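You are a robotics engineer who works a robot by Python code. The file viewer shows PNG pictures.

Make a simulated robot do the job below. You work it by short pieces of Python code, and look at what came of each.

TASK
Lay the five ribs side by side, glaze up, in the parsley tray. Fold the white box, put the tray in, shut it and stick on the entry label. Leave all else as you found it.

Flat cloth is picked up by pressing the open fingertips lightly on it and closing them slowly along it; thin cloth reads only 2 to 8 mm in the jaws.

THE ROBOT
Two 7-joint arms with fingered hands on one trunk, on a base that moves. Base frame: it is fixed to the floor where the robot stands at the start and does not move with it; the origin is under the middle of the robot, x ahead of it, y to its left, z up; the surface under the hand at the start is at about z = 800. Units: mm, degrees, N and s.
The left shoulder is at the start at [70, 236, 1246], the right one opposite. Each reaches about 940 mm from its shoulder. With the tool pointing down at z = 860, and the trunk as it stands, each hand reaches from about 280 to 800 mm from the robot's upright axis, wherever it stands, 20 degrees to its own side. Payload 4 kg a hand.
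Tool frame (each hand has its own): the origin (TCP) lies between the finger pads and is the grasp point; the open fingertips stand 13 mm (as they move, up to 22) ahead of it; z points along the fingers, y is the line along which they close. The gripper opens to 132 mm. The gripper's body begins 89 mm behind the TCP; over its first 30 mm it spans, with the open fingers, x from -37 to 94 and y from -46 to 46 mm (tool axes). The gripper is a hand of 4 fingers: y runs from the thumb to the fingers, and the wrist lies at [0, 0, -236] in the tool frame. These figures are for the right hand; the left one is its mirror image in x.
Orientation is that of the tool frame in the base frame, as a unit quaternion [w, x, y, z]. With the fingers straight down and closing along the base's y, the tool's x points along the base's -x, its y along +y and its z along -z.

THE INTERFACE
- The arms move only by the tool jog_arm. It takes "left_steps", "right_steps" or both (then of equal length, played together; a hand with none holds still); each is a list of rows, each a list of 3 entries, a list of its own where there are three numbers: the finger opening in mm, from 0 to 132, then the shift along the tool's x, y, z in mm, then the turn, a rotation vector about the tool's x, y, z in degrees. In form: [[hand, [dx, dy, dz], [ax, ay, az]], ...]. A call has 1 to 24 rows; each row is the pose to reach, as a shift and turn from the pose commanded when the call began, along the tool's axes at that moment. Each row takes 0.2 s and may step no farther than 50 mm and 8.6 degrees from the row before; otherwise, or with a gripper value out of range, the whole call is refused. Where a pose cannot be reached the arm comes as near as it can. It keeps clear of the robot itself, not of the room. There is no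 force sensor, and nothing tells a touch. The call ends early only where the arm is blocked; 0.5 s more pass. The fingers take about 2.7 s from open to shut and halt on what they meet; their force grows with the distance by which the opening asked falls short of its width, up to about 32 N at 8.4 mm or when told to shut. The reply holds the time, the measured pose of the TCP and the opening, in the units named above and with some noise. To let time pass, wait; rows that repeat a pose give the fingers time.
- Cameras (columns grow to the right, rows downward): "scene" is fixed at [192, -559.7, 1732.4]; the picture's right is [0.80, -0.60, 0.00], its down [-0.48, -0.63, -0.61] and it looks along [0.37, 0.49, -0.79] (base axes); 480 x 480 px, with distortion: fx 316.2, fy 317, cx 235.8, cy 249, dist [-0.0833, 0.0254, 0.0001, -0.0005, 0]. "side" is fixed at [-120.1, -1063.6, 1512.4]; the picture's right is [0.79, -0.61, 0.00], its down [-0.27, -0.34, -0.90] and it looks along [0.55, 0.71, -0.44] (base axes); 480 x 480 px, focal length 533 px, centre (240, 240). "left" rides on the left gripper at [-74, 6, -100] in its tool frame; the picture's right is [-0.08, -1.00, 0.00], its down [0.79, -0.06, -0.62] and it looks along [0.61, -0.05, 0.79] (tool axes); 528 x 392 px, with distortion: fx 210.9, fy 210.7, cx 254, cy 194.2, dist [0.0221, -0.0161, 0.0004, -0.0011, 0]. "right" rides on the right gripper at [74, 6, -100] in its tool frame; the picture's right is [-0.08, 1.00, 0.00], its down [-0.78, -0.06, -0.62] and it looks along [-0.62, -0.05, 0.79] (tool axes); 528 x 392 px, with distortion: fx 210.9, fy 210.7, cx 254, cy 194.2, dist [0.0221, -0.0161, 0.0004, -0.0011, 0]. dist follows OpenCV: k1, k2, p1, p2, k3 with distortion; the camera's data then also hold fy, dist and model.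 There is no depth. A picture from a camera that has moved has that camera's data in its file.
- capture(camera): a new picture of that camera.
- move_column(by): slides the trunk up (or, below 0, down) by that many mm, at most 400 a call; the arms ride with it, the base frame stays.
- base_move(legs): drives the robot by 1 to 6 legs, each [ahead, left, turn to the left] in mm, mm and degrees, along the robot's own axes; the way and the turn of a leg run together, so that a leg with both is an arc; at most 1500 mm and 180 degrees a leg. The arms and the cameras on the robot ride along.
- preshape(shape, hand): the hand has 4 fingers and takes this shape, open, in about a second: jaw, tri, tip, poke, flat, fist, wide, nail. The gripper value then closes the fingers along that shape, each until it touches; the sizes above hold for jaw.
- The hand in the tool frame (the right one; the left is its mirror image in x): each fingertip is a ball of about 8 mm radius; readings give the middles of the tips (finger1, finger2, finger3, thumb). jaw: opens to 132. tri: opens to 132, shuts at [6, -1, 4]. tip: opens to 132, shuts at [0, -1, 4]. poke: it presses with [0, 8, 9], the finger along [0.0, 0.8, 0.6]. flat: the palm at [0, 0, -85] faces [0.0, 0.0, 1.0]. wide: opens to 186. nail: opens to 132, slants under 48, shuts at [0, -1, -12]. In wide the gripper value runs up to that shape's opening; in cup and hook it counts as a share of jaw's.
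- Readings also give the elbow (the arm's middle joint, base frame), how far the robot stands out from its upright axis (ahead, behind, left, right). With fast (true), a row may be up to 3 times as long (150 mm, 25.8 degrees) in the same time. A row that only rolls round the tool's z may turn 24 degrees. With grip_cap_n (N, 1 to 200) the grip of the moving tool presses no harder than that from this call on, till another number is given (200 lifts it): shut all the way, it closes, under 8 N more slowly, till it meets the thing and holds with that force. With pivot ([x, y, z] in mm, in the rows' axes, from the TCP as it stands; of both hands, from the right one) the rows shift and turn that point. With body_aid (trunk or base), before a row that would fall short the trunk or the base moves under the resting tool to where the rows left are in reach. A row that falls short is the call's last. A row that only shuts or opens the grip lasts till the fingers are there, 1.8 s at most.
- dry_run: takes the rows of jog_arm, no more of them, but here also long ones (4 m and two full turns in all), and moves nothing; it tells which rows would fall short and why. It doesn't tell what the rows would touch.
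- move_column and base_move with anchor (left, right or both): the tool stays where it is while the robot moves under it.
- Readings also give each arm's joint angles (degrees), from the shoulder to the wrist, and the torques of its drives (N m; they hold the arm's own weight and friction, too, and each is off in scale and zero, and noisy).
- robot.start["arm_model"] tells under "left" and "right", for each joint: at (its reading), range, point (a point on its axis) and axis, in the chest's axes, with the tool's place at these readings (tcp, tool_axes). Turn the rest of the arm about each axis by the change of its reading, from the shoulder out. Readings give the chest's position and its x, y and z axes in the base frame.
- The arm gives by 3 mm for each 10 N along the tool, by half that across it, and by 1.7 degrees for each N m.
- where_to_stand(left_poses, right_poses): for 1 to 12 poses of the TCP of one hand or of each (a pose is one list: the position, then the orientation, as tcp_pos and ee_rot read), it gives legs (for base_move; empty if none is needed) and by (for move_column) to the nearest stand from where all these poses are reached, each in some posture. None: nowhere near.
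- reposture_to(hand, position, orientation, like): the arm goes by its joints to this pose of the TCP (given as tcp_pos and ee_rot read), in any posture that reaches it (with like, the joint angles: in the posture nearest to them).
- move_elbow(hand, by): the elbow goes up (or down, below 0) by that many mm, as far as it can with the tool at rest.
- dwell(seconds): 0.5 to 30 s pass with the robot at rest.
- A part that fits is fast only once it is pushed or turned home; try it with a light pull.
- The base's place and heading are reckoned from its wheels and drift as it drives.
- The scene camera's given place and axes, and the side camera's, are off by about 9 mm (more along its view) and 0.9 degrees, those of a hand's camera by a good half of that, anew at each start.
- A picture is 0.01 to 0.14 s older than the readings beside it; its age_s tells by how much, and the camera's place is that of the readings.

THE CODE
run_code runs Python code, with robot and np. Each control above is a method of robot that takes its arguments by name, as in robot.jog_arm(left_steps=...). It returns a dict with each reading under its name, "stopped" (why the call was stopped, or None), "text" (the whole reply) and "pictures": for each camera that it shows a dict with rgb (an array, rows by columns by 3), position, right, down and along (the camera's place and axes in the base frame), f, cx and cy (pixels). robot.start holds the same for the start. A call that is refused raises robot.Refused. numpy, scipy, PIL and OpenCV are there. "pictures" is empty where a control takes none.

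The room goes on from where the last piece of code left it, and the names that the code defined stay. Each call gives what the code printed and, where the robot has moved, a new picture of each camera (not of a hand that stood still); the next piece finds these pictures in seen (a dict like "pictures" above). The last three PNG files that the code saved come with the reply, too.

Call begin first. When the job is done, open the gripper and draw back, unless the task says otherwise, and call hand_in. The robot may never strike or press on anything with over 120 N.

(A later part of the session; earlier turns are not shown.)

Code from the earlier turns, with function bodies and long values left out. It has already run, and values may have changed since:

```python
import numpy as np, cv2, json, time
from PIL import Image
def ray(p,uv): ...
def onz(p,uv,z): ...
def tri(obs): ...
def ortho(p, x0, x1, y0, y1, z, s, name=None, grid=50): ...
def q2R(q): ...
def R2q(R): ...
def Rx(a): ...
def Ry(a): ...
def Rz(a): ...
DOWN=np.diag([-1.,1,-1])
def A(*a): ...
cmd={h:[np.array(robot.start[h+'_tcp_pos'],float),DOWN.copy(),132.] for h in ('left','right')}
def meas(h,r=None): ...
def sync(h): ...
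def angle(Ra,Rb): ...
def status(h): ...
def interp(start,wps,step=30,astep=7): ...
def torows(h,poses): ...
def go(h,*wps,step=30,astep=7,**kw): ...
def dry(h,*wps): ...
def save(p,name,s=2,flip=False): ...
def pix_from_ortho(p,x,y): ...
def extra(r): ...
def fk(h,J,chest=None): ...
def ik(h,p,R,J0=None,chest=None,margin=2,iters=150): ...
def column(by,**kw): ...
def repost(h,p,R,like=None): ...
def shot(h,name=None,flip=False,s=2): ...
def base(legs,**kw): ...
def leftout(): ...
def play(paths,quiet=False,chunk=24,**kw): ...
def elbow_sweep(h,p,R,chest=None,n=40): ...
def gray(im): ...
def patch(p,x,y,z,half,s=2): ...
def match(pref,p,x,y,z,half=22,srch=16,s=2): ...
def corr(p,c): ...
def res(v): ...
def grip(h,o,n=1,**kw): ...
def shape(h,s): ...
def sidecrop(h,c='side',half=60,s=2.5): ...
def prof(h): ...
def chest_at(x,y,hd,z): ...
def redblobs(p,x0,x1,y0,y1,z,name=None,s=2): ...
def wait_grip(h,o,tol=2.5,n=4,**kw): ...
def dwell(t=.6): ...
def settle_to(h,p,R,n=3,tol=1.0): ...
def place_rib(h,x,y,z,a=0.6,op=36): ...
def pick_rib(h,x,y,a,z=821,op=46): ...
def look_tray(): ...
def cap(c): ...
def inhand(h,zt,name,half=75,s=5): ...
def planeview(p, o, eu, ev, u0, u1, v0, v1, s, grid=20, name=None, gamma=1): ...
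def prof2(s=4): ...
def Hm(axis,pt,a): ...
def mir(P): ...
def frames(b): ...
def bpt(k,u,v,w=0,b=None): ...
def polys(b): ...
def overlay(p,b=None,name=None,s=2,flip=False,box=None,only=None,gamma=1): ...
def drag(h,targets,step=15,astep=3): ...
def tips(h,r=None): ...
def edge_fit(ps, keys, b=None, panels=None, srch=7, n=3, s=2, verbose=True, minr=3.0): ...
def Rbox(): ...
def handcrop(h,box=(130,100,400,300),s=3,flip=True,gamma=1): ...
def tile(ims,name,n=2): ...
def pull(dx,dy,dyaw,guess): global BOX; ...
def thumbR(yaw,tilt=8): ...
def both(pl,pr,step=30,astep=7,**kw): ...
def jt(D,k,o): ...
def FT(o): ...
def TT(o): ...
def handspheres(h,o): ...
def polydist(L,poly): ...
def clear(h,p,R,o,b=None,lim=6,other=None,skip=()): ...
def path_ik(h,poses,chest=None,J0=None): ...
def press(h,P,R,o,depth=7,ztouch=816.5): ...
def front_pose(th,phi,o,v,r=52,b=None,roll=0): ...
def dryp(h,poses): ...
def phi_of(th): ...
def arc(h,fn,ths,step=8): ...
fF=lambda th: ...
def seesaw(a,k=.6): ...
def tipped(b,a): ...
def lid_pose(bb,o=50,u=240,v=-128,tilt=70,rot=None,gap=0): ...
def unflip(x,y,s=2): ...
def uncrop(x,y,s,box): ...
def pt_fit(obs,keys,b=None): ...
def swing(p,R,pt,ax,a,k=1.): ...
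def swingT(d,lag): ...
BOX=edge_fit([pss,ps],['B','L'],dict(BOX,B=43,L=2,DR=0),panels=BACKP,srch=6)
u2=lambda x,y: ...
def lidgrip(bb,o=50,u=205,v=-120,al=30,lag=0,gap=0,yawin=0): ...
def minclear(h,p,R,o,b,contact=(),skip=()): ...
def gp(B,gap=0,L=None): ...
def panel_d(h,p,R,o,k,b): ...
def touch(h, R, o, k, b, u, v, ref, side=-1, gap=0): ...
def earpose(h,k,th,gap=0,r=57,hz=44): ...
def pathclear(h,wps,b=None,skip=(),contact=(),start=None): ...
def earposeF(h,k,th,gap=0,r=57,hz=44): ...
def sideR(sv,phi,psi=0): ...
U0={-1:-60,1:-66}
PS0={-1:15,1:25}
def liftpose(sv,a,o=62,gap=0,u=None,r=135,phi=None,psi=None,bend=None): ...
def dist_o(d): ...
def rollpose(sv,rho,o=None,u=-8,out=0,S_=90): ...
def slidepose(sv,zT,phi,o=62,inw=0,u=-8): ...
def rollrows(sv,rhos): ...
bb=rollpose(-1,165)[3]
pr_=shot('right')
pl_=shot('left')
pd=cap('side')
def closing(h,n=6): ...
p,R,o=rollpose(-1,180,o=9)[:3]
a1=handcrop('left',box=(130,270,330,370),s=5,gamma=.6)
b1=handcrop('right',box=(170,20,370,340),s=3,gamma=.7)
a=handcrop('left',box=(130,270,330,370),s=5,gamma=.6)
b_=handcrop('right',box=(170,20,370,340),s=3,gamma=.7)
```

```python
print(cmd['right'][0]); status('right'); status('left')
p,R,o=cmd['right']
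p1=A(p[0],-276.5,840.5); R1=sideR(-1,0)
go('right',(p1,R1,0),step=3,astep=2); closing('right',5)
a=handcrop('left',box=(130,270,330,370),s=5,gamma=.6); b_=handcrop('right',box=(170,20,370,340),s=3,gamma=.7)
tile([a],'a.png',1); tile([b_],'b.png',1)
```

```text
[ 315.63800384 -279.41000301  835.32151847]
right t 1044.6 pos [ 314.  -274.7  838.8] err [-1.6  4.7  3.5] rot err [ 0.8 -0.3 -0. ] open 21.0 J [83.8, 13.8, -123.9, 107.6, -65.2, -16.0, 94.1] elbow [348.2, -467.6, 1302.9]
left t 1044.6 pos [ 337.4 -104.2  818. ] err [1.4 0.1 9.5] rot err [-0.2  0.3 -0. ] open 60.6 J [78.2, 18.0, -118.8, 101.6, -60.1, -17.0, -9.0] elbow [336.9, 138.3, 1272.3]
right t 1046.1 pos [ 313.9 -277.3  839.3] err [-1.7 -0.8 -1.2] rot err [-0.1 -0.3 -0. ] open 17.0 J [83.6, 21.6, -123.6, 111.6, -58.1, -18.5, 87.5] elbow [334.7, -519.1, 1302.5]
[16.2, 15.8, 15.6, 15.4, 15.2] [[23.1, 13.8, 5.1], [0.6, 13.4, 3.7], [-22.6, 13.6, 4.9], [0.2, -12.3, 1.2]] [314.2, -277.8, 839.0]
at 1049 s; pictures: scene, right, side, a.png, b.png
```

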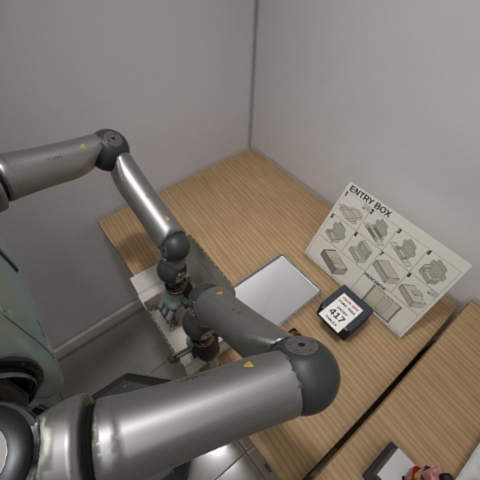

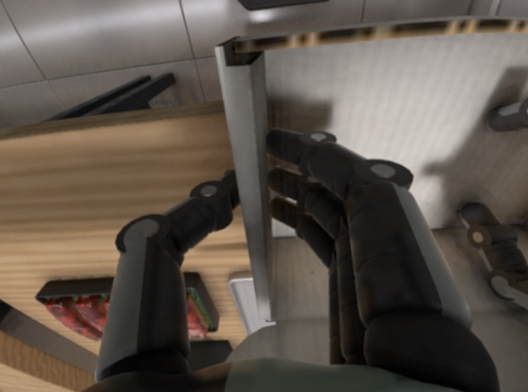

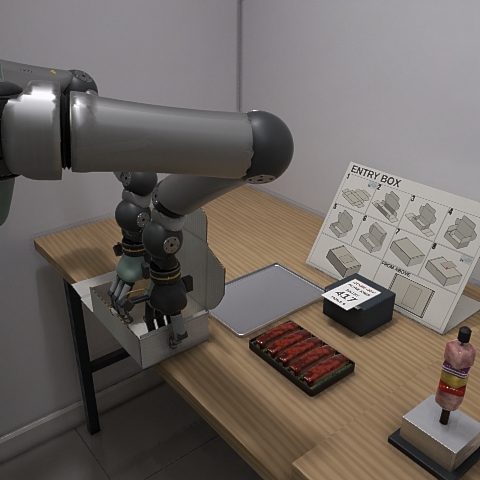

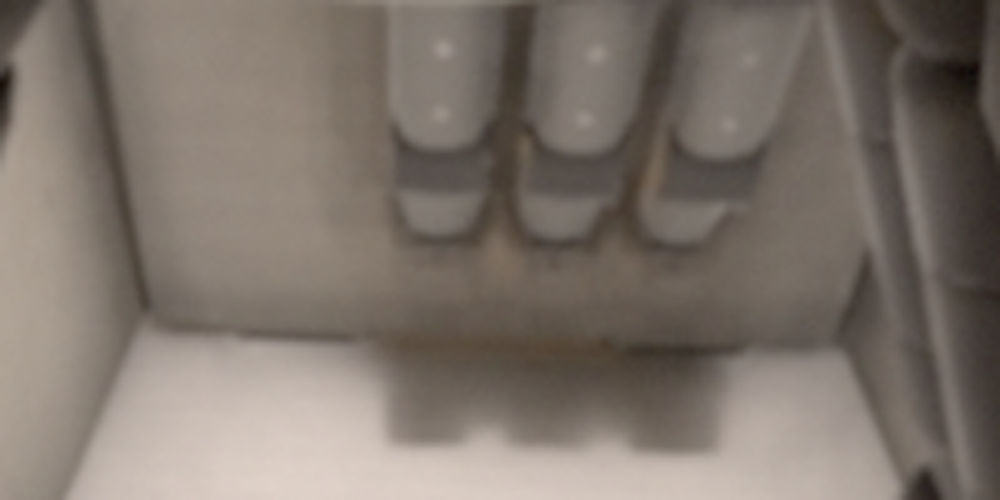

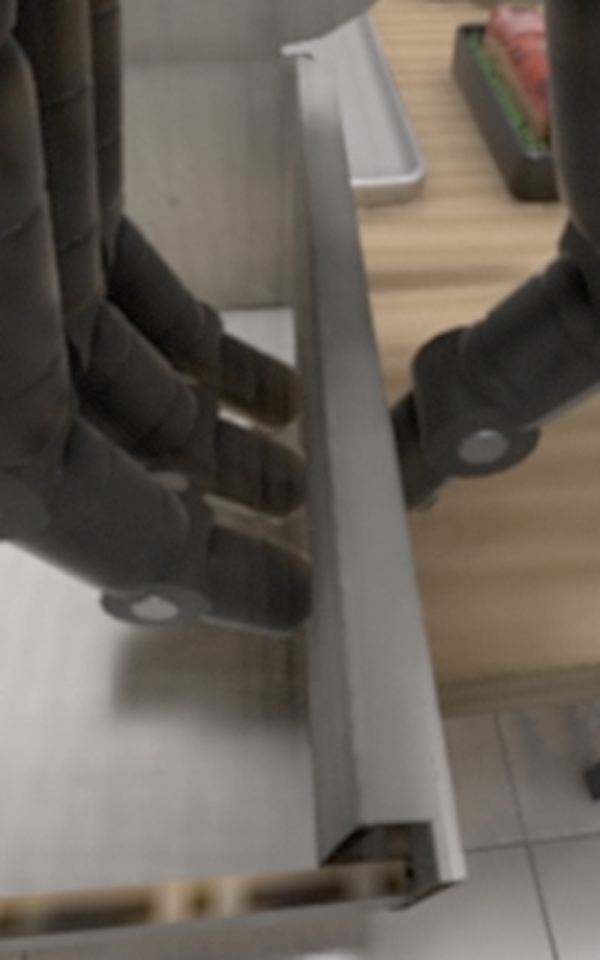

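```python
pl_=shot('left'); pr_=shot('right')
def loc(P): return (Rbox().T@(P-A(BOX['x'],BOX['y'],BOX['z']))).round(1)
def uncropflip(x,y,s,box): return A(box[2]-1-((x+.5)/s-.5),box[3]-1-((y+.5)/s-.5))
for x,y in ((150,322),(240,337),(360,340),(620,346),(745,350),(838,345)):
    print(loc(onz(pl_,uncropflip(x,y,5,(130,270,330,370)),802)))
for x,y in ((293,312),(318,860)):
    print('R',loc(onz(pr_,uncropflip(x,y,3,(170,20,370,340)),802)))
bb=dict(BOX,SR=90,PR=90,IR=90,EFR=90,EBR=90,B=88)
overlay(pr_,bb,flip=True,name='a.png'); overlay(pl_,bb,flip=True,name='b.png',s=5,box=(130,270,330,370),gamma=.6)
```

```text
Traceback (most recent call last):
  File "code132", line 5, in <module>
    print(loc(onz(pl_,uncropflip(x,y,5,(130,270,330,370)),802)))
          ~~~^^^^^^^^^^^^^^^^^^^^^^^^^^^^^^^^^^^^^^^^^^^^^^^^^^
  File "code132", line 2, in loc
    def loc(P): return (Rbox().T@(P-A(BOX['x'],BOX['y'],BOX['z']))).round(1)
                        ~~~~~~~~^^~~~~~~~~~~~~~~~~~~~~~~~~~~~~~~~~
ValueError: matmul: Input operand 1 has a mismatch in its core dimension 0, with gufunc signature (n?,k),(k,m?)->(n?,m?) (size 1 is different from 3)
at 1049 s; pictures: none, as the robot has not moved
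```

```python
def loc(P): return (Rbox().T@(np.ravel(P)-A(BOX['x'],BOX['y'],BOX['z']))).round(1)
for x,y in ((150,322),(240,337),(360,340),(620,346),(745,350),(838,345)):
    print(loc(onz(pl_,uncropflip(x,y,5,(130,270,330,370)),802)))
for x,y in ((293,312),(318,860)):
    print('R',loc(onz(pr_,uncropflip(x,y,3,(170,20,370,340)),802)))
bb=dict(BOX,SR=90,PR=90,IR=90,EFR=90,EBR=90,B=88)
overlay(pr_,bb,flip=True,name='a.png'); overlay(pl_,bb,flip=True,name='b.png',s=5,box=(130,270,330,370),gamma=.6)
```

```text
[  79.6 -118.2    0. ]
[  57.9 -112.6    0. ]
[  30.8 -113.3    0. ]
[ -27.2 -114.7    0. ]
[ -54.6 -114.7    0. ]
[ -75.4 -118.4    0. ]
R [  80.4 -110.     0. ]
R [ -68.8 -110.8    0. ]
at 1049 s; pictures: a.png, b.png
```

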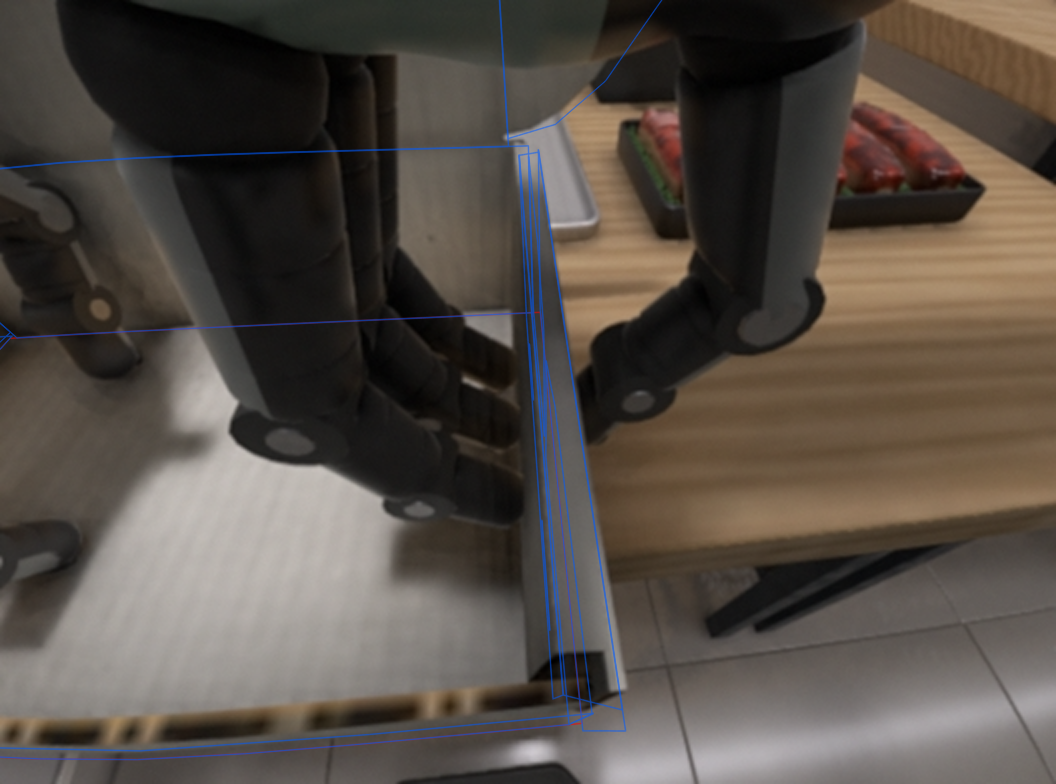

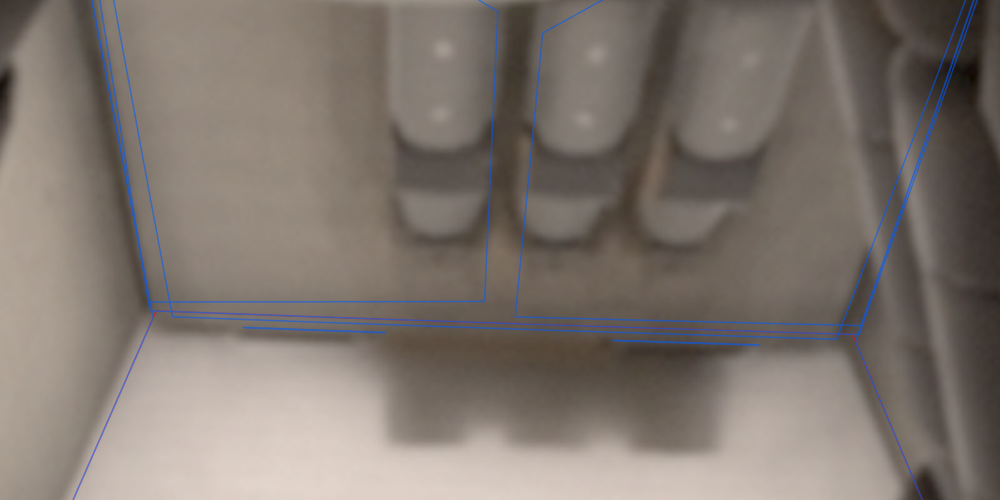

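```python
p1=A(p[0],-279,841.5); R1=sideR(-1,6)
go('right',(p1,R1,0),(p1,R1,0),step=3,astep=2,grip_cap_n=30); closing('right',5)
pl_=shot('left'); pr_=shot('right')
overlay(pr_,bb,flip=True,name='a.png',s=3,box=(170,20,370,340),gamma=.7); overlay(pl_,bb,flip=True,name='b.png',s=5,box=(130,270,330,370),gamma=.6)
```

```text
right t 1050.4 pos [ 314.5 -279.5  839.6] err [-1.1 -0.5 -1.9] rot err [-0.  -0.2 -0.2] open 11.5 J [83.1, 28.5, -123.5, 113.9, -51.3, -19.2, 80.3] elbow [322.8, -552.5, 1302.5]
[11.4, 11.3, 11.3, 11.3, 11.4] [[22.7, 11.5, 4.3], [0.4, 10.9, 4.9], [-23.1, 10.9, 4.4], [0.1, -9.9, 0.8]] [314.1, -279.4, 839.4]
at 1053 s; pictures: scene, right, side, a.png, b.png
```

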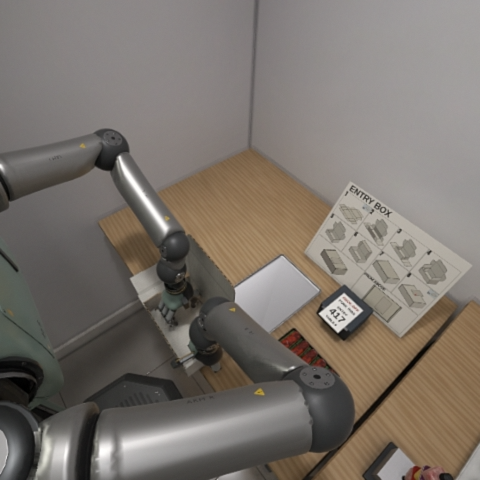

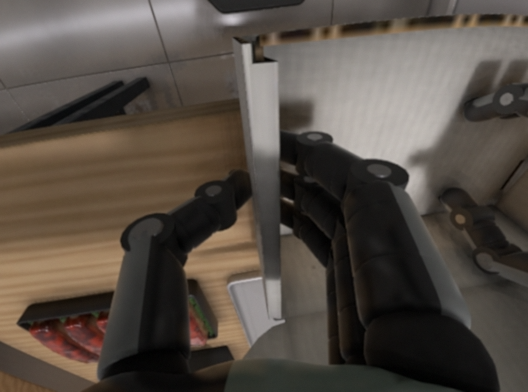

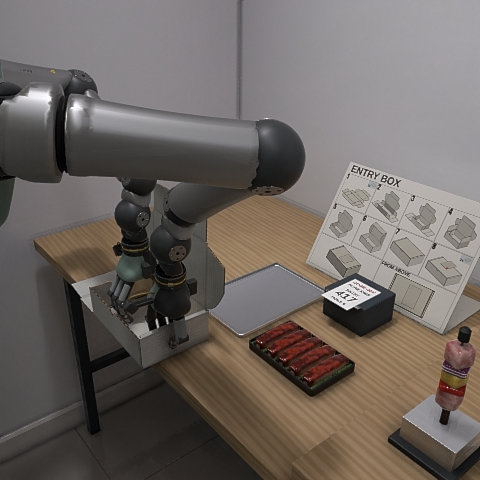

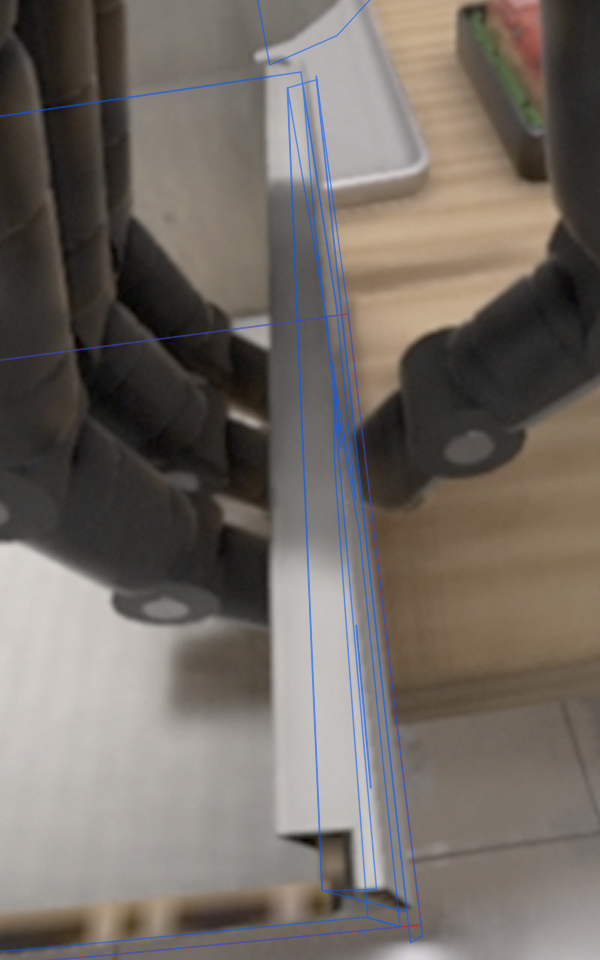

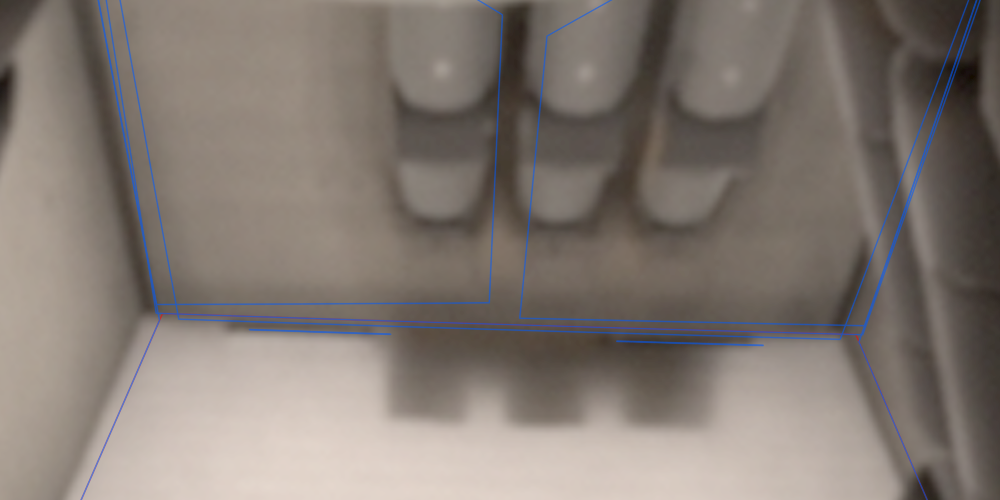

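```python
go('right',(A(p[0],-279.3,838.3),sideR(-1,2),0),step=3,astep=2); closing('right',2)
pp,RR,_=cmd['right']
wait_grip('right',24,n=5); closing('right',2)
a1=handcrop('left',box=(130,270,330,370),s=5,gamma=.6)
wait_grip('right',50,n=5); go('right',(pp,sideR(-1,-3),50)); dwell(1.0)
pl_=shot('left'); pr_=shot('right')
overlay(pr_,bb,flip=True,name='a.png',s=2); a=handcrop('left',box=(130,270,330,370),s=5,gamma=.6); tile([a1,a],'b.png',1)
```

```text
right t 1054.0 pos [ 315.2 -280.   838.1] err [-0.4 -0.7 -0.2] rot err [ 0.2 -0.1 -0. ] open 11.1 J [83.2, 24.5, -123.3, 112.4, -55.6, -18.9, 84.4] elbow [332.3, -532.4, 1297.2]
[11.1, 11.1] [[22.7, 11.5, 4.3], [0.7, 11.0, 3.9], [-23.1, 10.9, 4.4], [0.1, -9.9, 0.8]] [315.1, -280.1, 838.1]
[23.4, 23.4] [[22.8, 19.6, 4.8], [0.1, 18.7, 5.7], [-22.7, 19.8, 5.1], [-0.5, -21.2, 3.6]] [314.2, -280.6, 838.0]
right t 1060.4 pos [ 315.  -280.3  836.9] err [-0.6 -1.  -1.4] rot err [ 0.1 -0.3 -0.1] open 49.9 J [83.3, 19.8, -123.1, 110.3, -61.0, -18.0, 89.2] elbow [338.1, -507.1, 1298.6]
at 1061 s; pictures: scene, right, side, a.png, b.png
```

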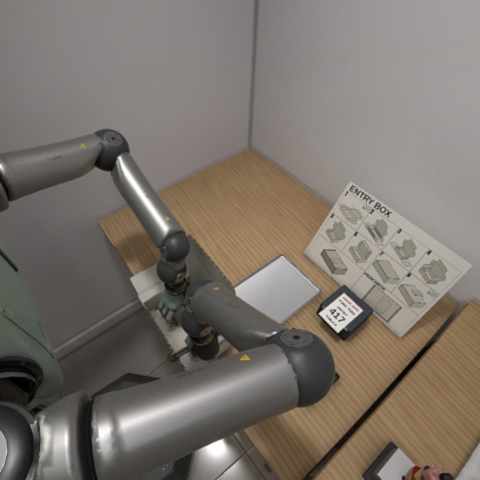

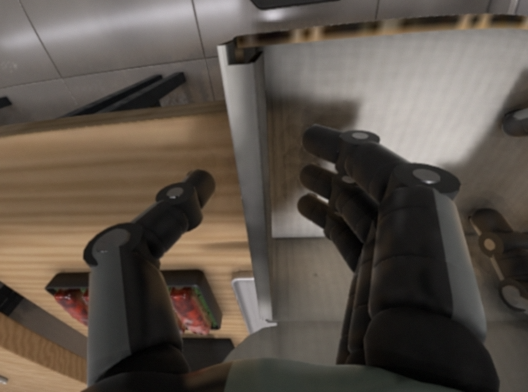

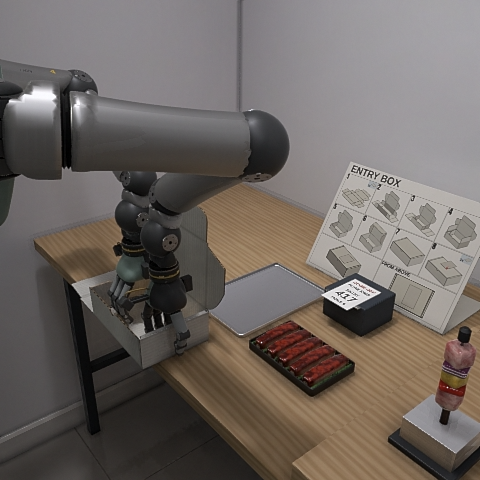

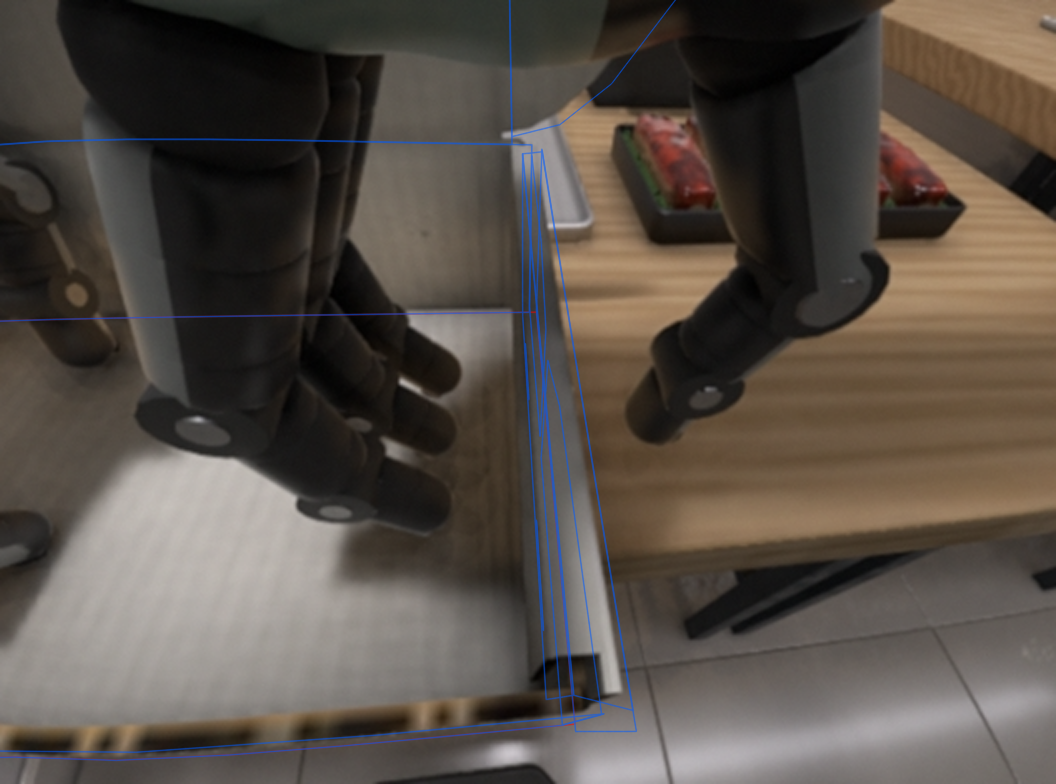

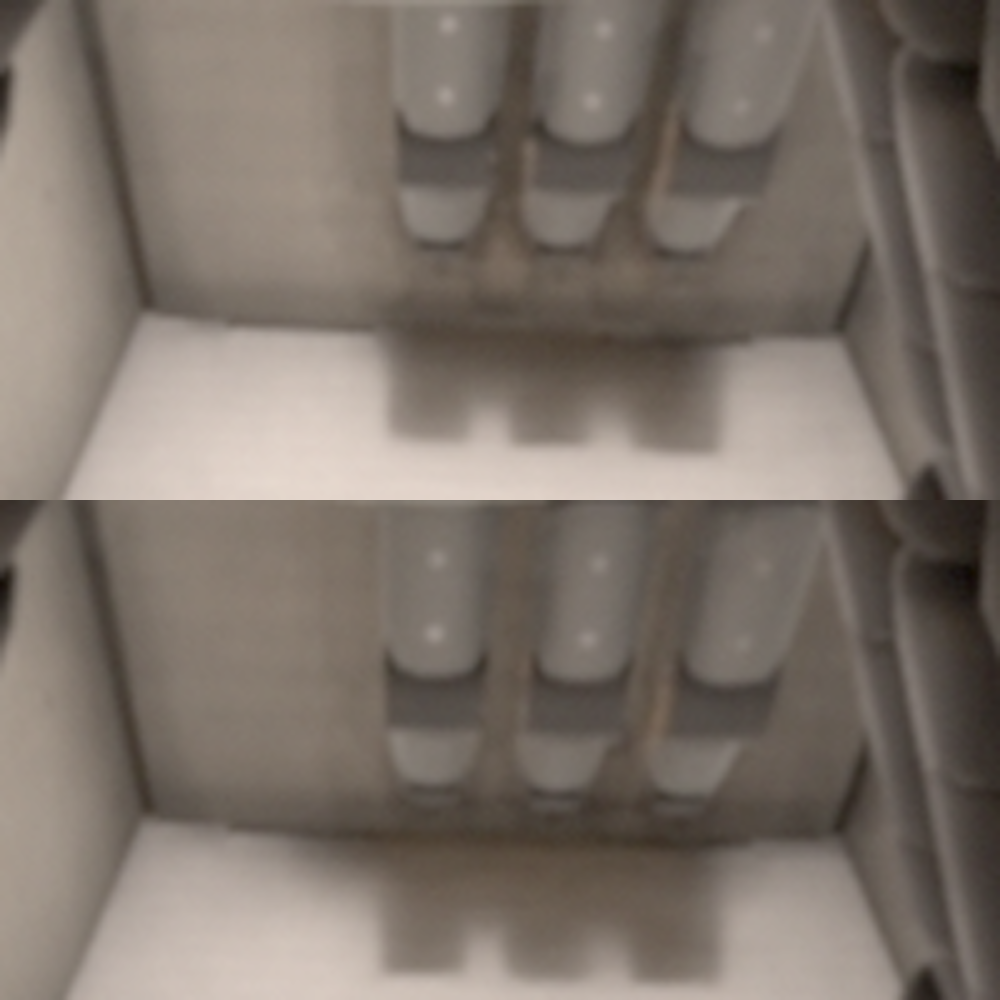

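```python
BOX.update(SR=90,PR=90,IR=90,EFR=90,EBR=90,B=87.5)
pp,RR,_=cmd['right']
go('right',(pp+A(0,0,60),sideR(-1,3),50),(A(325,-300,925),Rbox()@Rx(10)@Rz(45)@DOWN,60),(A(330,-300,925),Rbox()@Rx(10)@Rz(90)@DOWN,60),quiet=True)
p,R,o=cmd['left']
go('left',(p+A(0,0,20),R,60),(p+A(0,0,85),R,60),(A(330,0,920),Rbox()@Rx(-10)@Rz(90)@DOWN,60),quiet=True); dwell()
pl_=shot('left'); pr_=shot('right'); pd=cap('side'); ps=cap('scene')
b=edge_fit([pl_,pr_,pd,ps],['x','y','yaw','B','F','EBL','EFL'],BOX,panels=[('IL',[1,2,3]),('SL',[1,3]),('SR',[0]),('EBL',[1,2,3]),('EFL',[1,2,3]),('DL',[1,2,3,4,5]),('DR',[1,2,3,4,5]),('F',[1])],srch=5)
tile([overlay(pl_,b,flip=True),overlay(pr_,b,flip=True)],'a.png',1);overlay(pd,b,name='c.png',s=5,box=(60,180,260,400))
```

```text
{'x': 326.7, 'y': -158.2, 'yaw': -0.4, 'B': 86.2, 'F': 88.3, 'EBL': 89.0, 'EFL': 85.7} 399 inl 239
at 1069 s; pictures: scene, right, left, side, a.png, c.png
```

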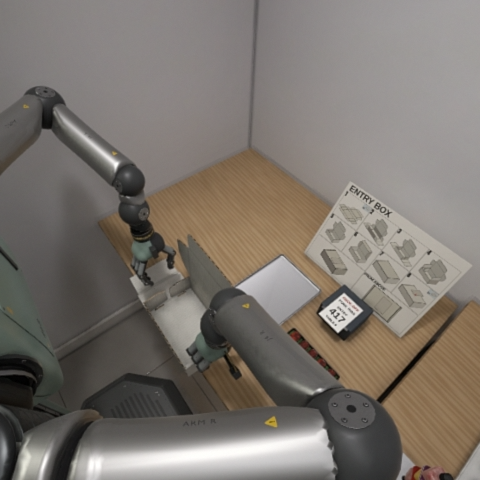

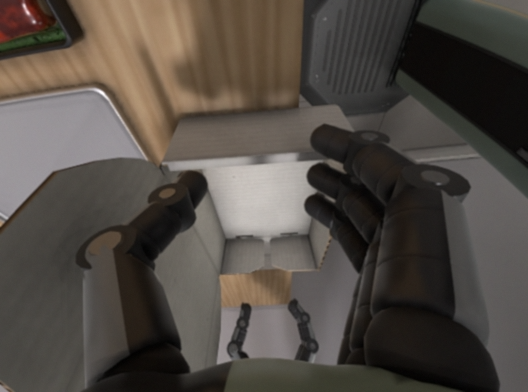

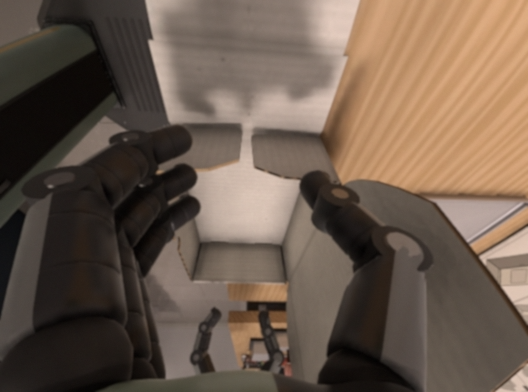

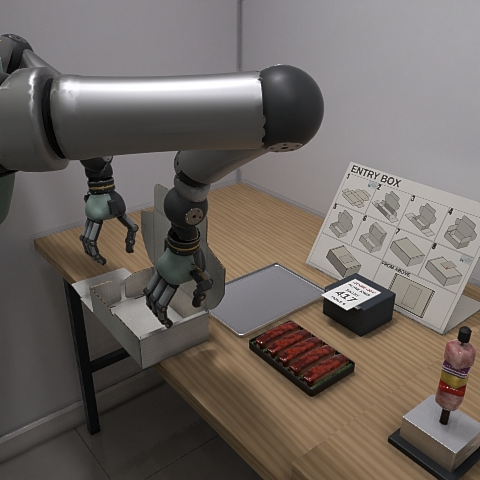

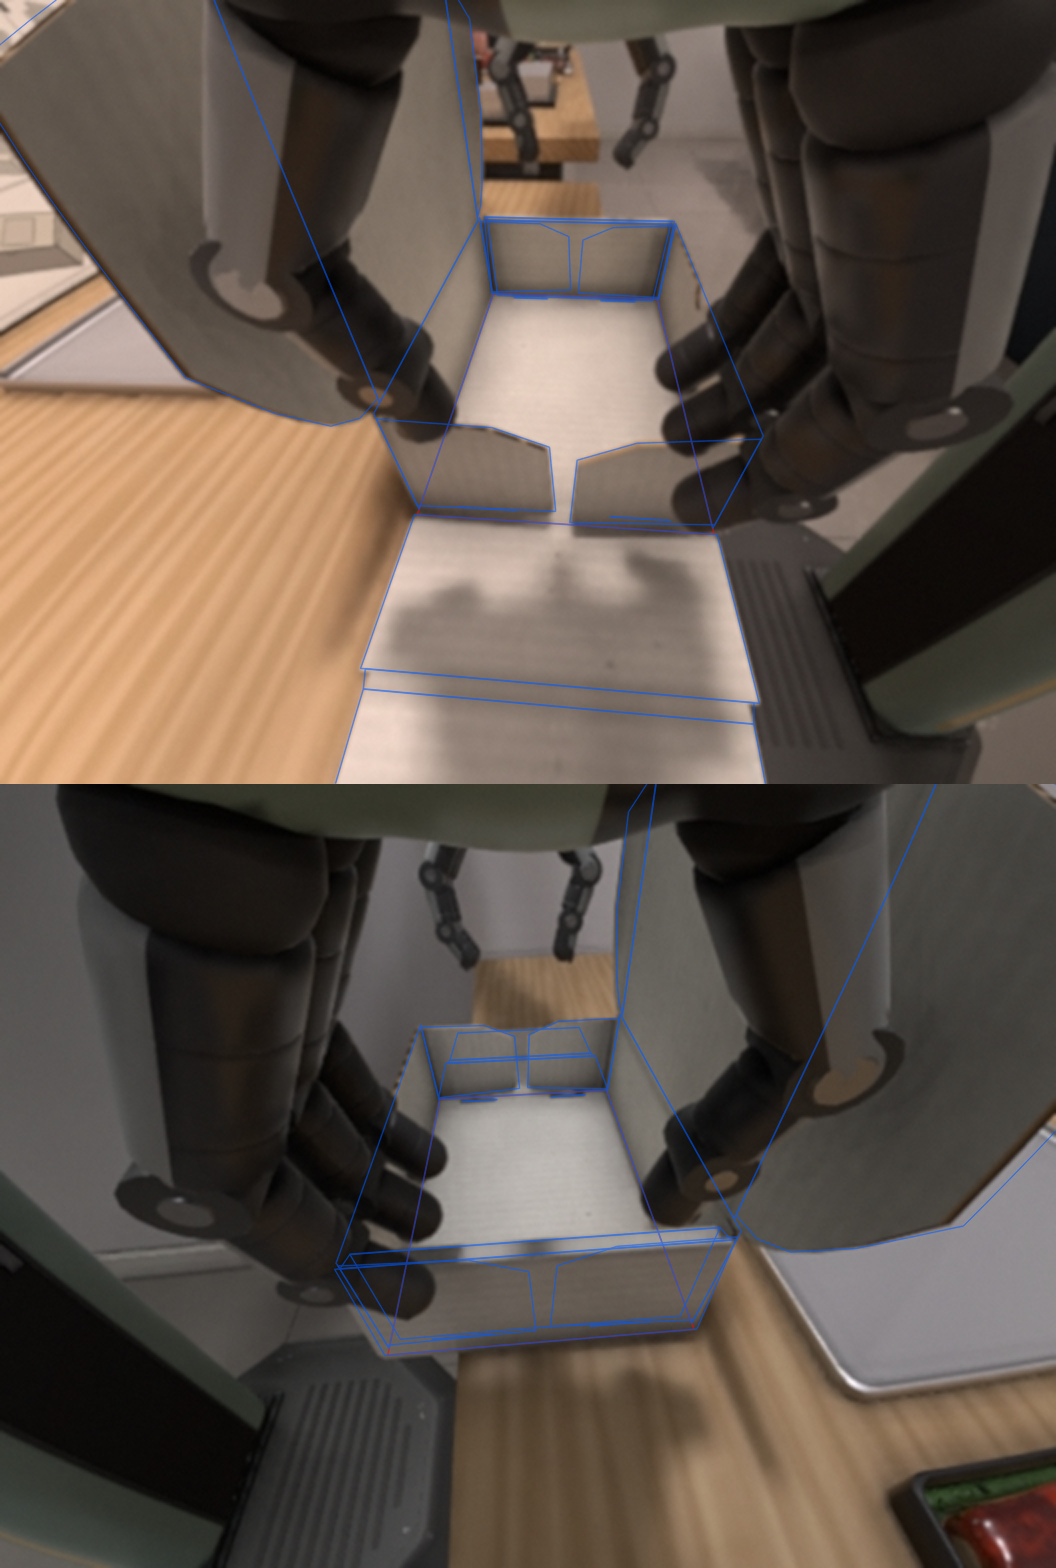

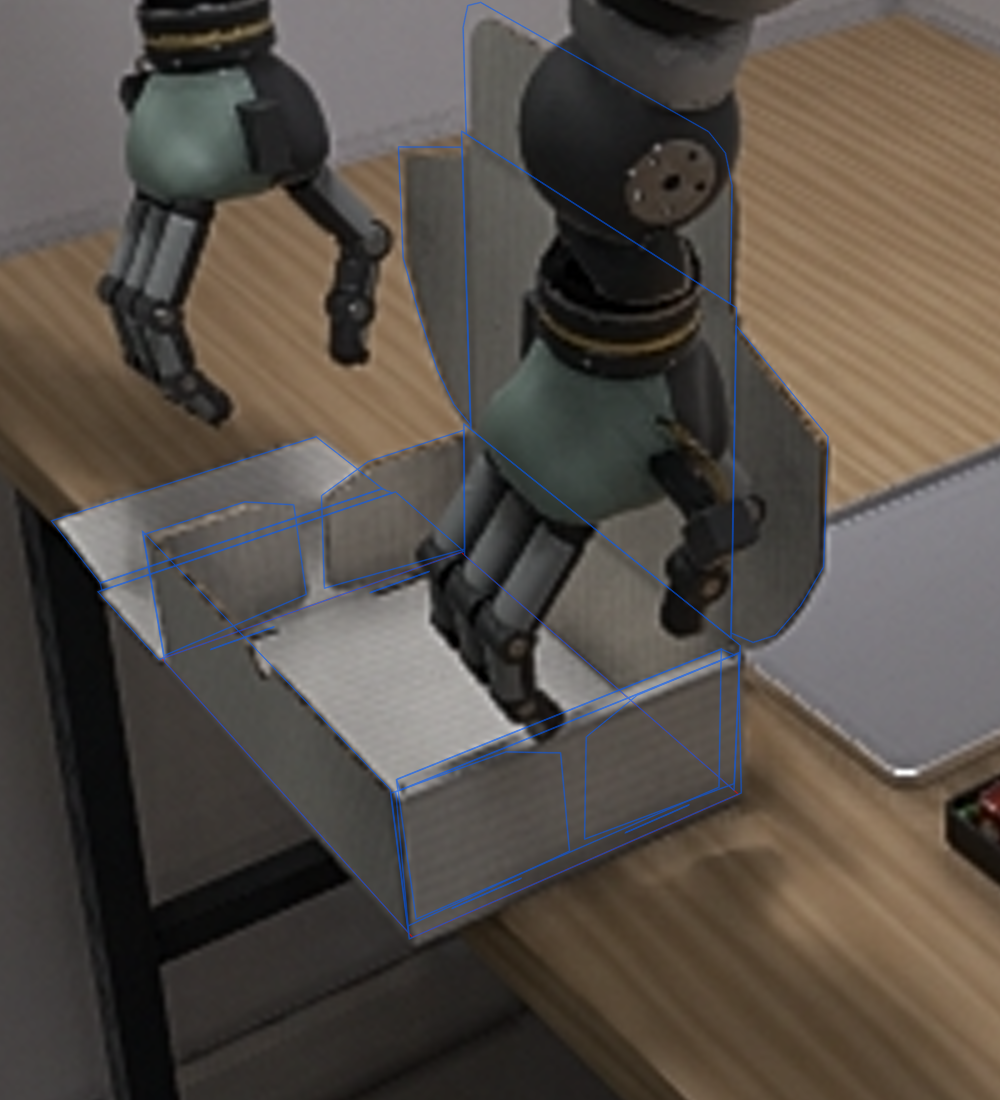

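```python
BOX.update(b)
base([[0,-70,0]])
pl_=shot('left'); pr_=shot('right'); pd=cap('side'); ps=cap('scene')
b=edge_fit([pl_,pr_],['x','y','yaw'],BOX,panels=[('SL',[1,3]),('SR',[0]),('EBL',[1,2,3]),('EFL',[1,2,3]),('DL',[1,2,3,4,5]),('DR',[1,2,3,4,5]),('F',[1])],srch=5)
tile([overlay(pl_,b,flip=True),overlay(pr_,b,flip=True)],'a.png',1)
U0[1]=-64; PS0[1]=25
for a,g in ((0,7),(0,0),(10,0),(40,0),(88,0)):
    p,R,o,bb=liftpose(1,a,gap=g); J,e,pts=ik('left',p,R)
    print(a,p.round(),clear('left',p,R,o,bb,lim=8),round(e,2),J.round(),pts[3].round())
for rho in (0,45,90,135,180):
    p,R,o,bb,oo,phi=rollpose(1,rho); J,e,pts=ik('left',p,R)
    print(rho,oo,phi,p.round(),clear('left',p,R,o,bb,lim=3),round(e,2),J.round(),pts[3].round())
```

```text
[] None [-64.2, -247.0, -0.1] [466.0, 288.0, 556.0, 505.0]
{'x': 325.2, 'y': -156.1, 'yaw': -0.8} 128 inl 56
0 [270.  90. 823.] {'IL': ('thdist', 4.2), 'table': ('thtip', 2.9)} 0.0 [  29.   73. -108.   82.   34.   48.   50.] [  65.  311. 1242.]
0 [270.  90. 830.] {'IL': ('thdist', -2.7), 'table': ('thtip', 2.9)} 0.0 [  31.   74. -110.   84.   34.   48.   50.] [  64.  313. 1249.]
10 [271.  90. 861.] {'IL': ('thtip', -0.0)} 0.0 [  38.   78. -113.   88.   29.   50.   48.] [  62.  321. 1272.]
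40 [308.  59. 932.] {'IL': ('thtip', -0.0)} 0.0 [  52.   79. -104.   91.   -9.   61.   31.] [  80.  322. 1294.]
88 [320. -41. 978.] {'IL': ('thtip', -0.0)} 0.0 [ 53.  75. -98. 101. -12.  55.  34.] [ 102.  315. 1283.]
0 62 89 [320. -20. 897.] {'EFL': ('thtip', -2.0), 'SL': ('thtip', 0.0), 'IL': ('f3tip', -1.1)} 0.0 [ 31.  59. -81.  73. -22.  75.  18.] [ 120.  270. 1187.]
45 62 56 [320. -43. 896.] {'EFL': ('thtip', -2.0), 'SL': ('thtip', 0.0), 'IL': ('f1tip', -1.1)} 0.0 [  60.   71. -106.  103.  -22.   33.   29.] [ 127.  307. 1283.]
90 62 29 [319. -57. 875.] {'EFL': ('thtip', -2.0), 'SL': ('thtip', -0.0), 'IL': ('f1tip', -1.0)} 0.0 [  71.   64. -109.  116.  -40.   -2.   42.] [ 173.  288. 1292.]
135 44 6 [319. -55. 849.] {'EFL': ('thtip', -1.9), 'SL': ('thtip', 0.0), 'IL': ('f1tip', -0.7)} 0.0 [  75.   48. -111.  116.  -59.  -20.   62.] [ 254.  224. 1281.]
180 10 -8 [320. -38. 835.] {'EFL': ('thtip', -1.9), 'SL': ('thtip', 0.0), 'IL': ('f1tip', -0.2)} 0.0 [  75.   36. -114.  111.  -71.  -25.   75.] [ 294.  170. 1271.]
at 1070 s; pictures: scene, right, left, side, a.png
```

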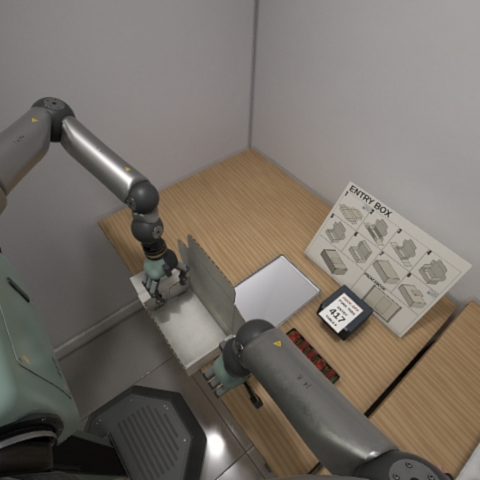

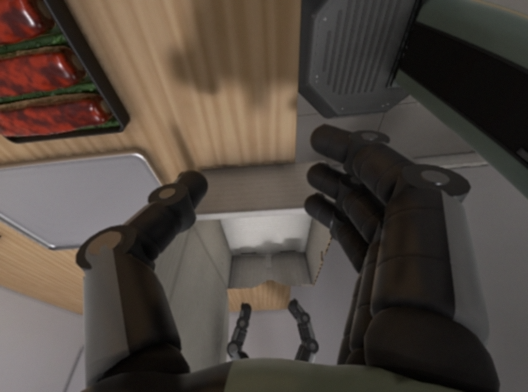

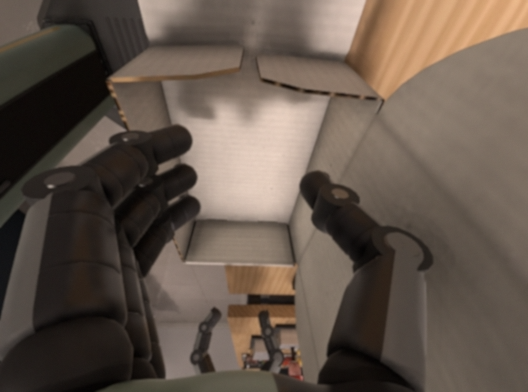

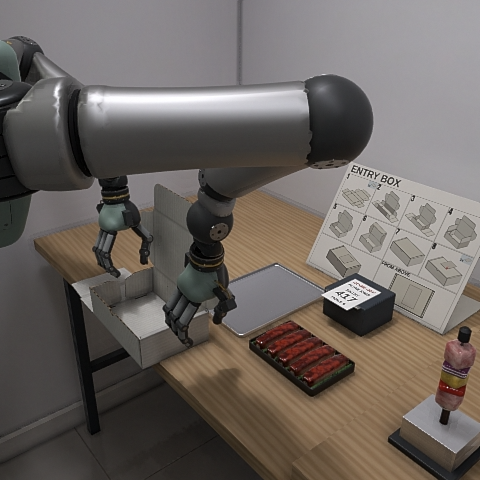

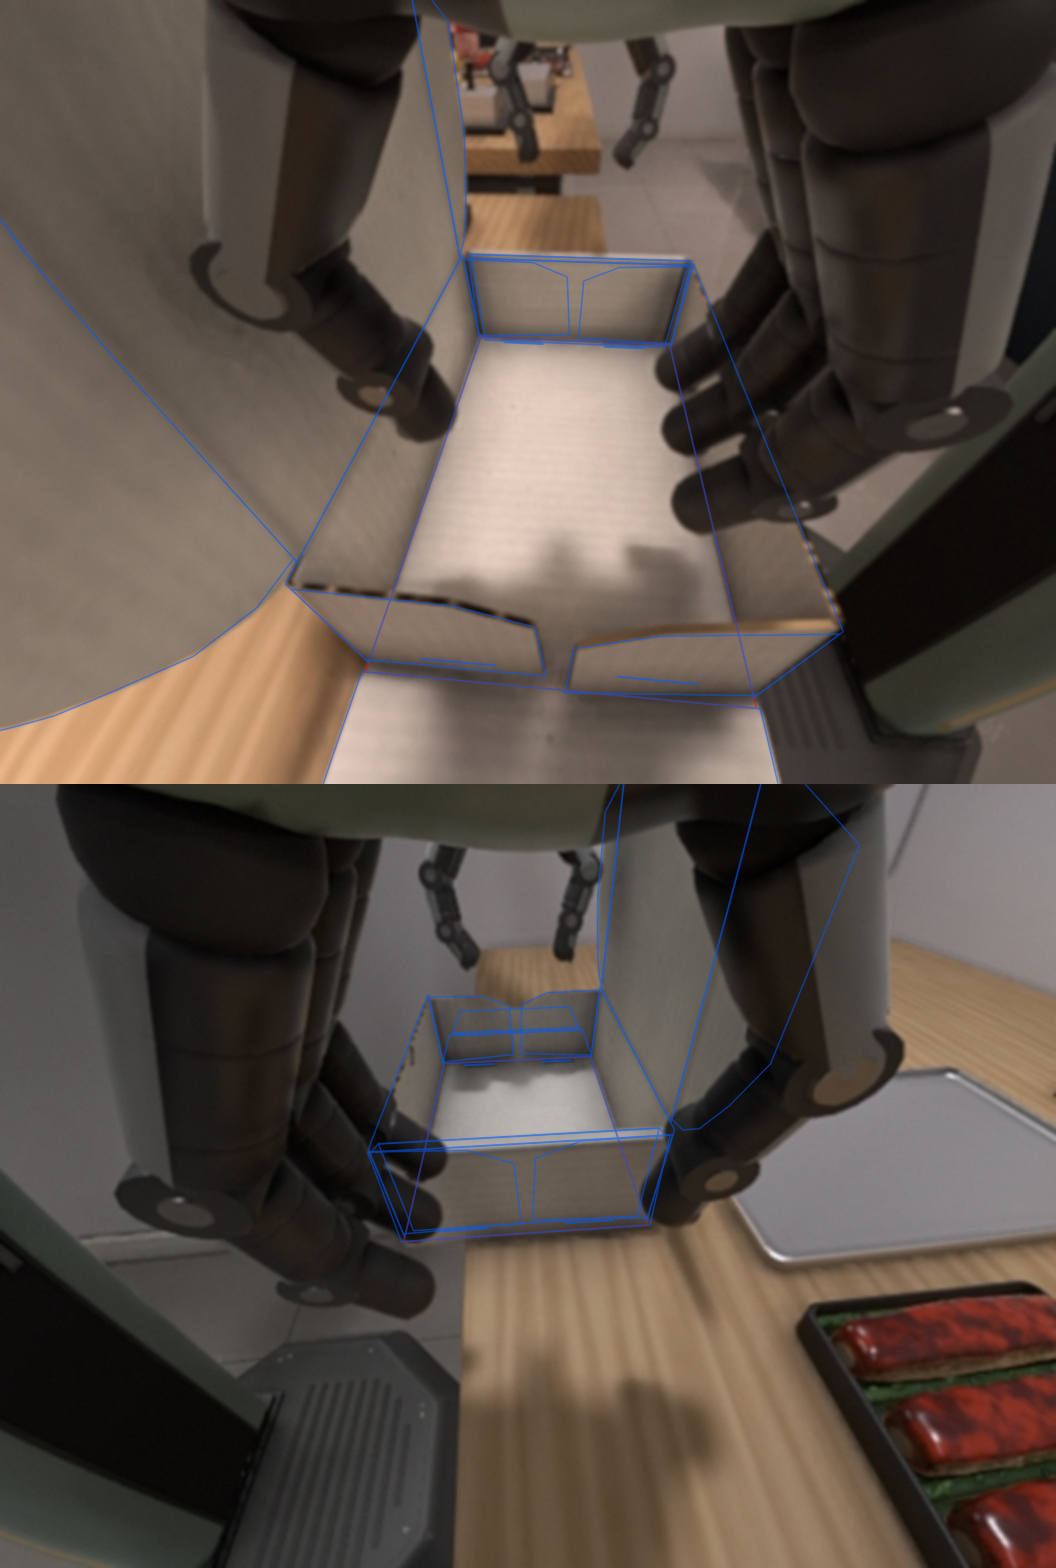

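```python
BOX.update(b); U0[1]=-67
RH=Rbox()@Rz(90)@DOWN; PH=bpt('base',8,-52); PH[2]=816.5
p0,R0,o,_=liftpose(1,0,gap=7)
wl=[(A(322,30,935),Rbox()@Rx(-15)@Rz(120)@DOWN,62),(A(290,100,930),sideR(1,45,12),62),(p0+A(-15,45,70),R0,62),(p0+A(-15,45,0),R0,62),(p0,R0,62)]
print(pathclear('left',wl)); dryp('left',[x[:2] for x in wl]+[liftpose(1,a)[:2] for a in (10,30,60,88)]+[rollpose(1,r)[:2] for r in (0,45,90,135,180)])
go('left',wl[0],quiet=True)
w=[(PH+A(0,-60,115),RH,60),(PH+A(0,0,80),RH,60)]
print(pathclear('right',w),clear('right',PH,RH,60,lim=10))
go('right',*w,quiet=True); press('right',PH,RH,60,depth=8)
go('left',*wl[1:4],step=25); dwell()
pl_=shot('left'); overlay(pl_,name='a.png')
```

```text
((4.2, 'IL', 'thdist'), 49, 50, 'ik', np.float64(0.001), 'elbow y', 335)
every row is in reach
((9.2, 'L', 'thmid'), 17, 18, 'ik', np.float64(0.001), 'elbow y', -453) {'base': ('f1tip', 1.7), 'B': ('thmid', 5.7), 'L': ('thmid', 9.6), 'table': ('f1tip', 3.8)}
press right [ 331.  -206.4  817.2] dJ1 -6.5 elbow [347.6, -438.9, 1290.6]
left t 1088.0 pos [251.3 139.4 825.1] err [-0.6  1.5  1.7] rot err [-0.4  0.1 -0.2] open 61.2 J [32.2, 71.8, -118.2, 72.8, 50.0, 52.8, 62.0] elbow [67.4, 306.7, 1235.6]
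at 1089 s; pictures: scene, right, left, side, a.png
```

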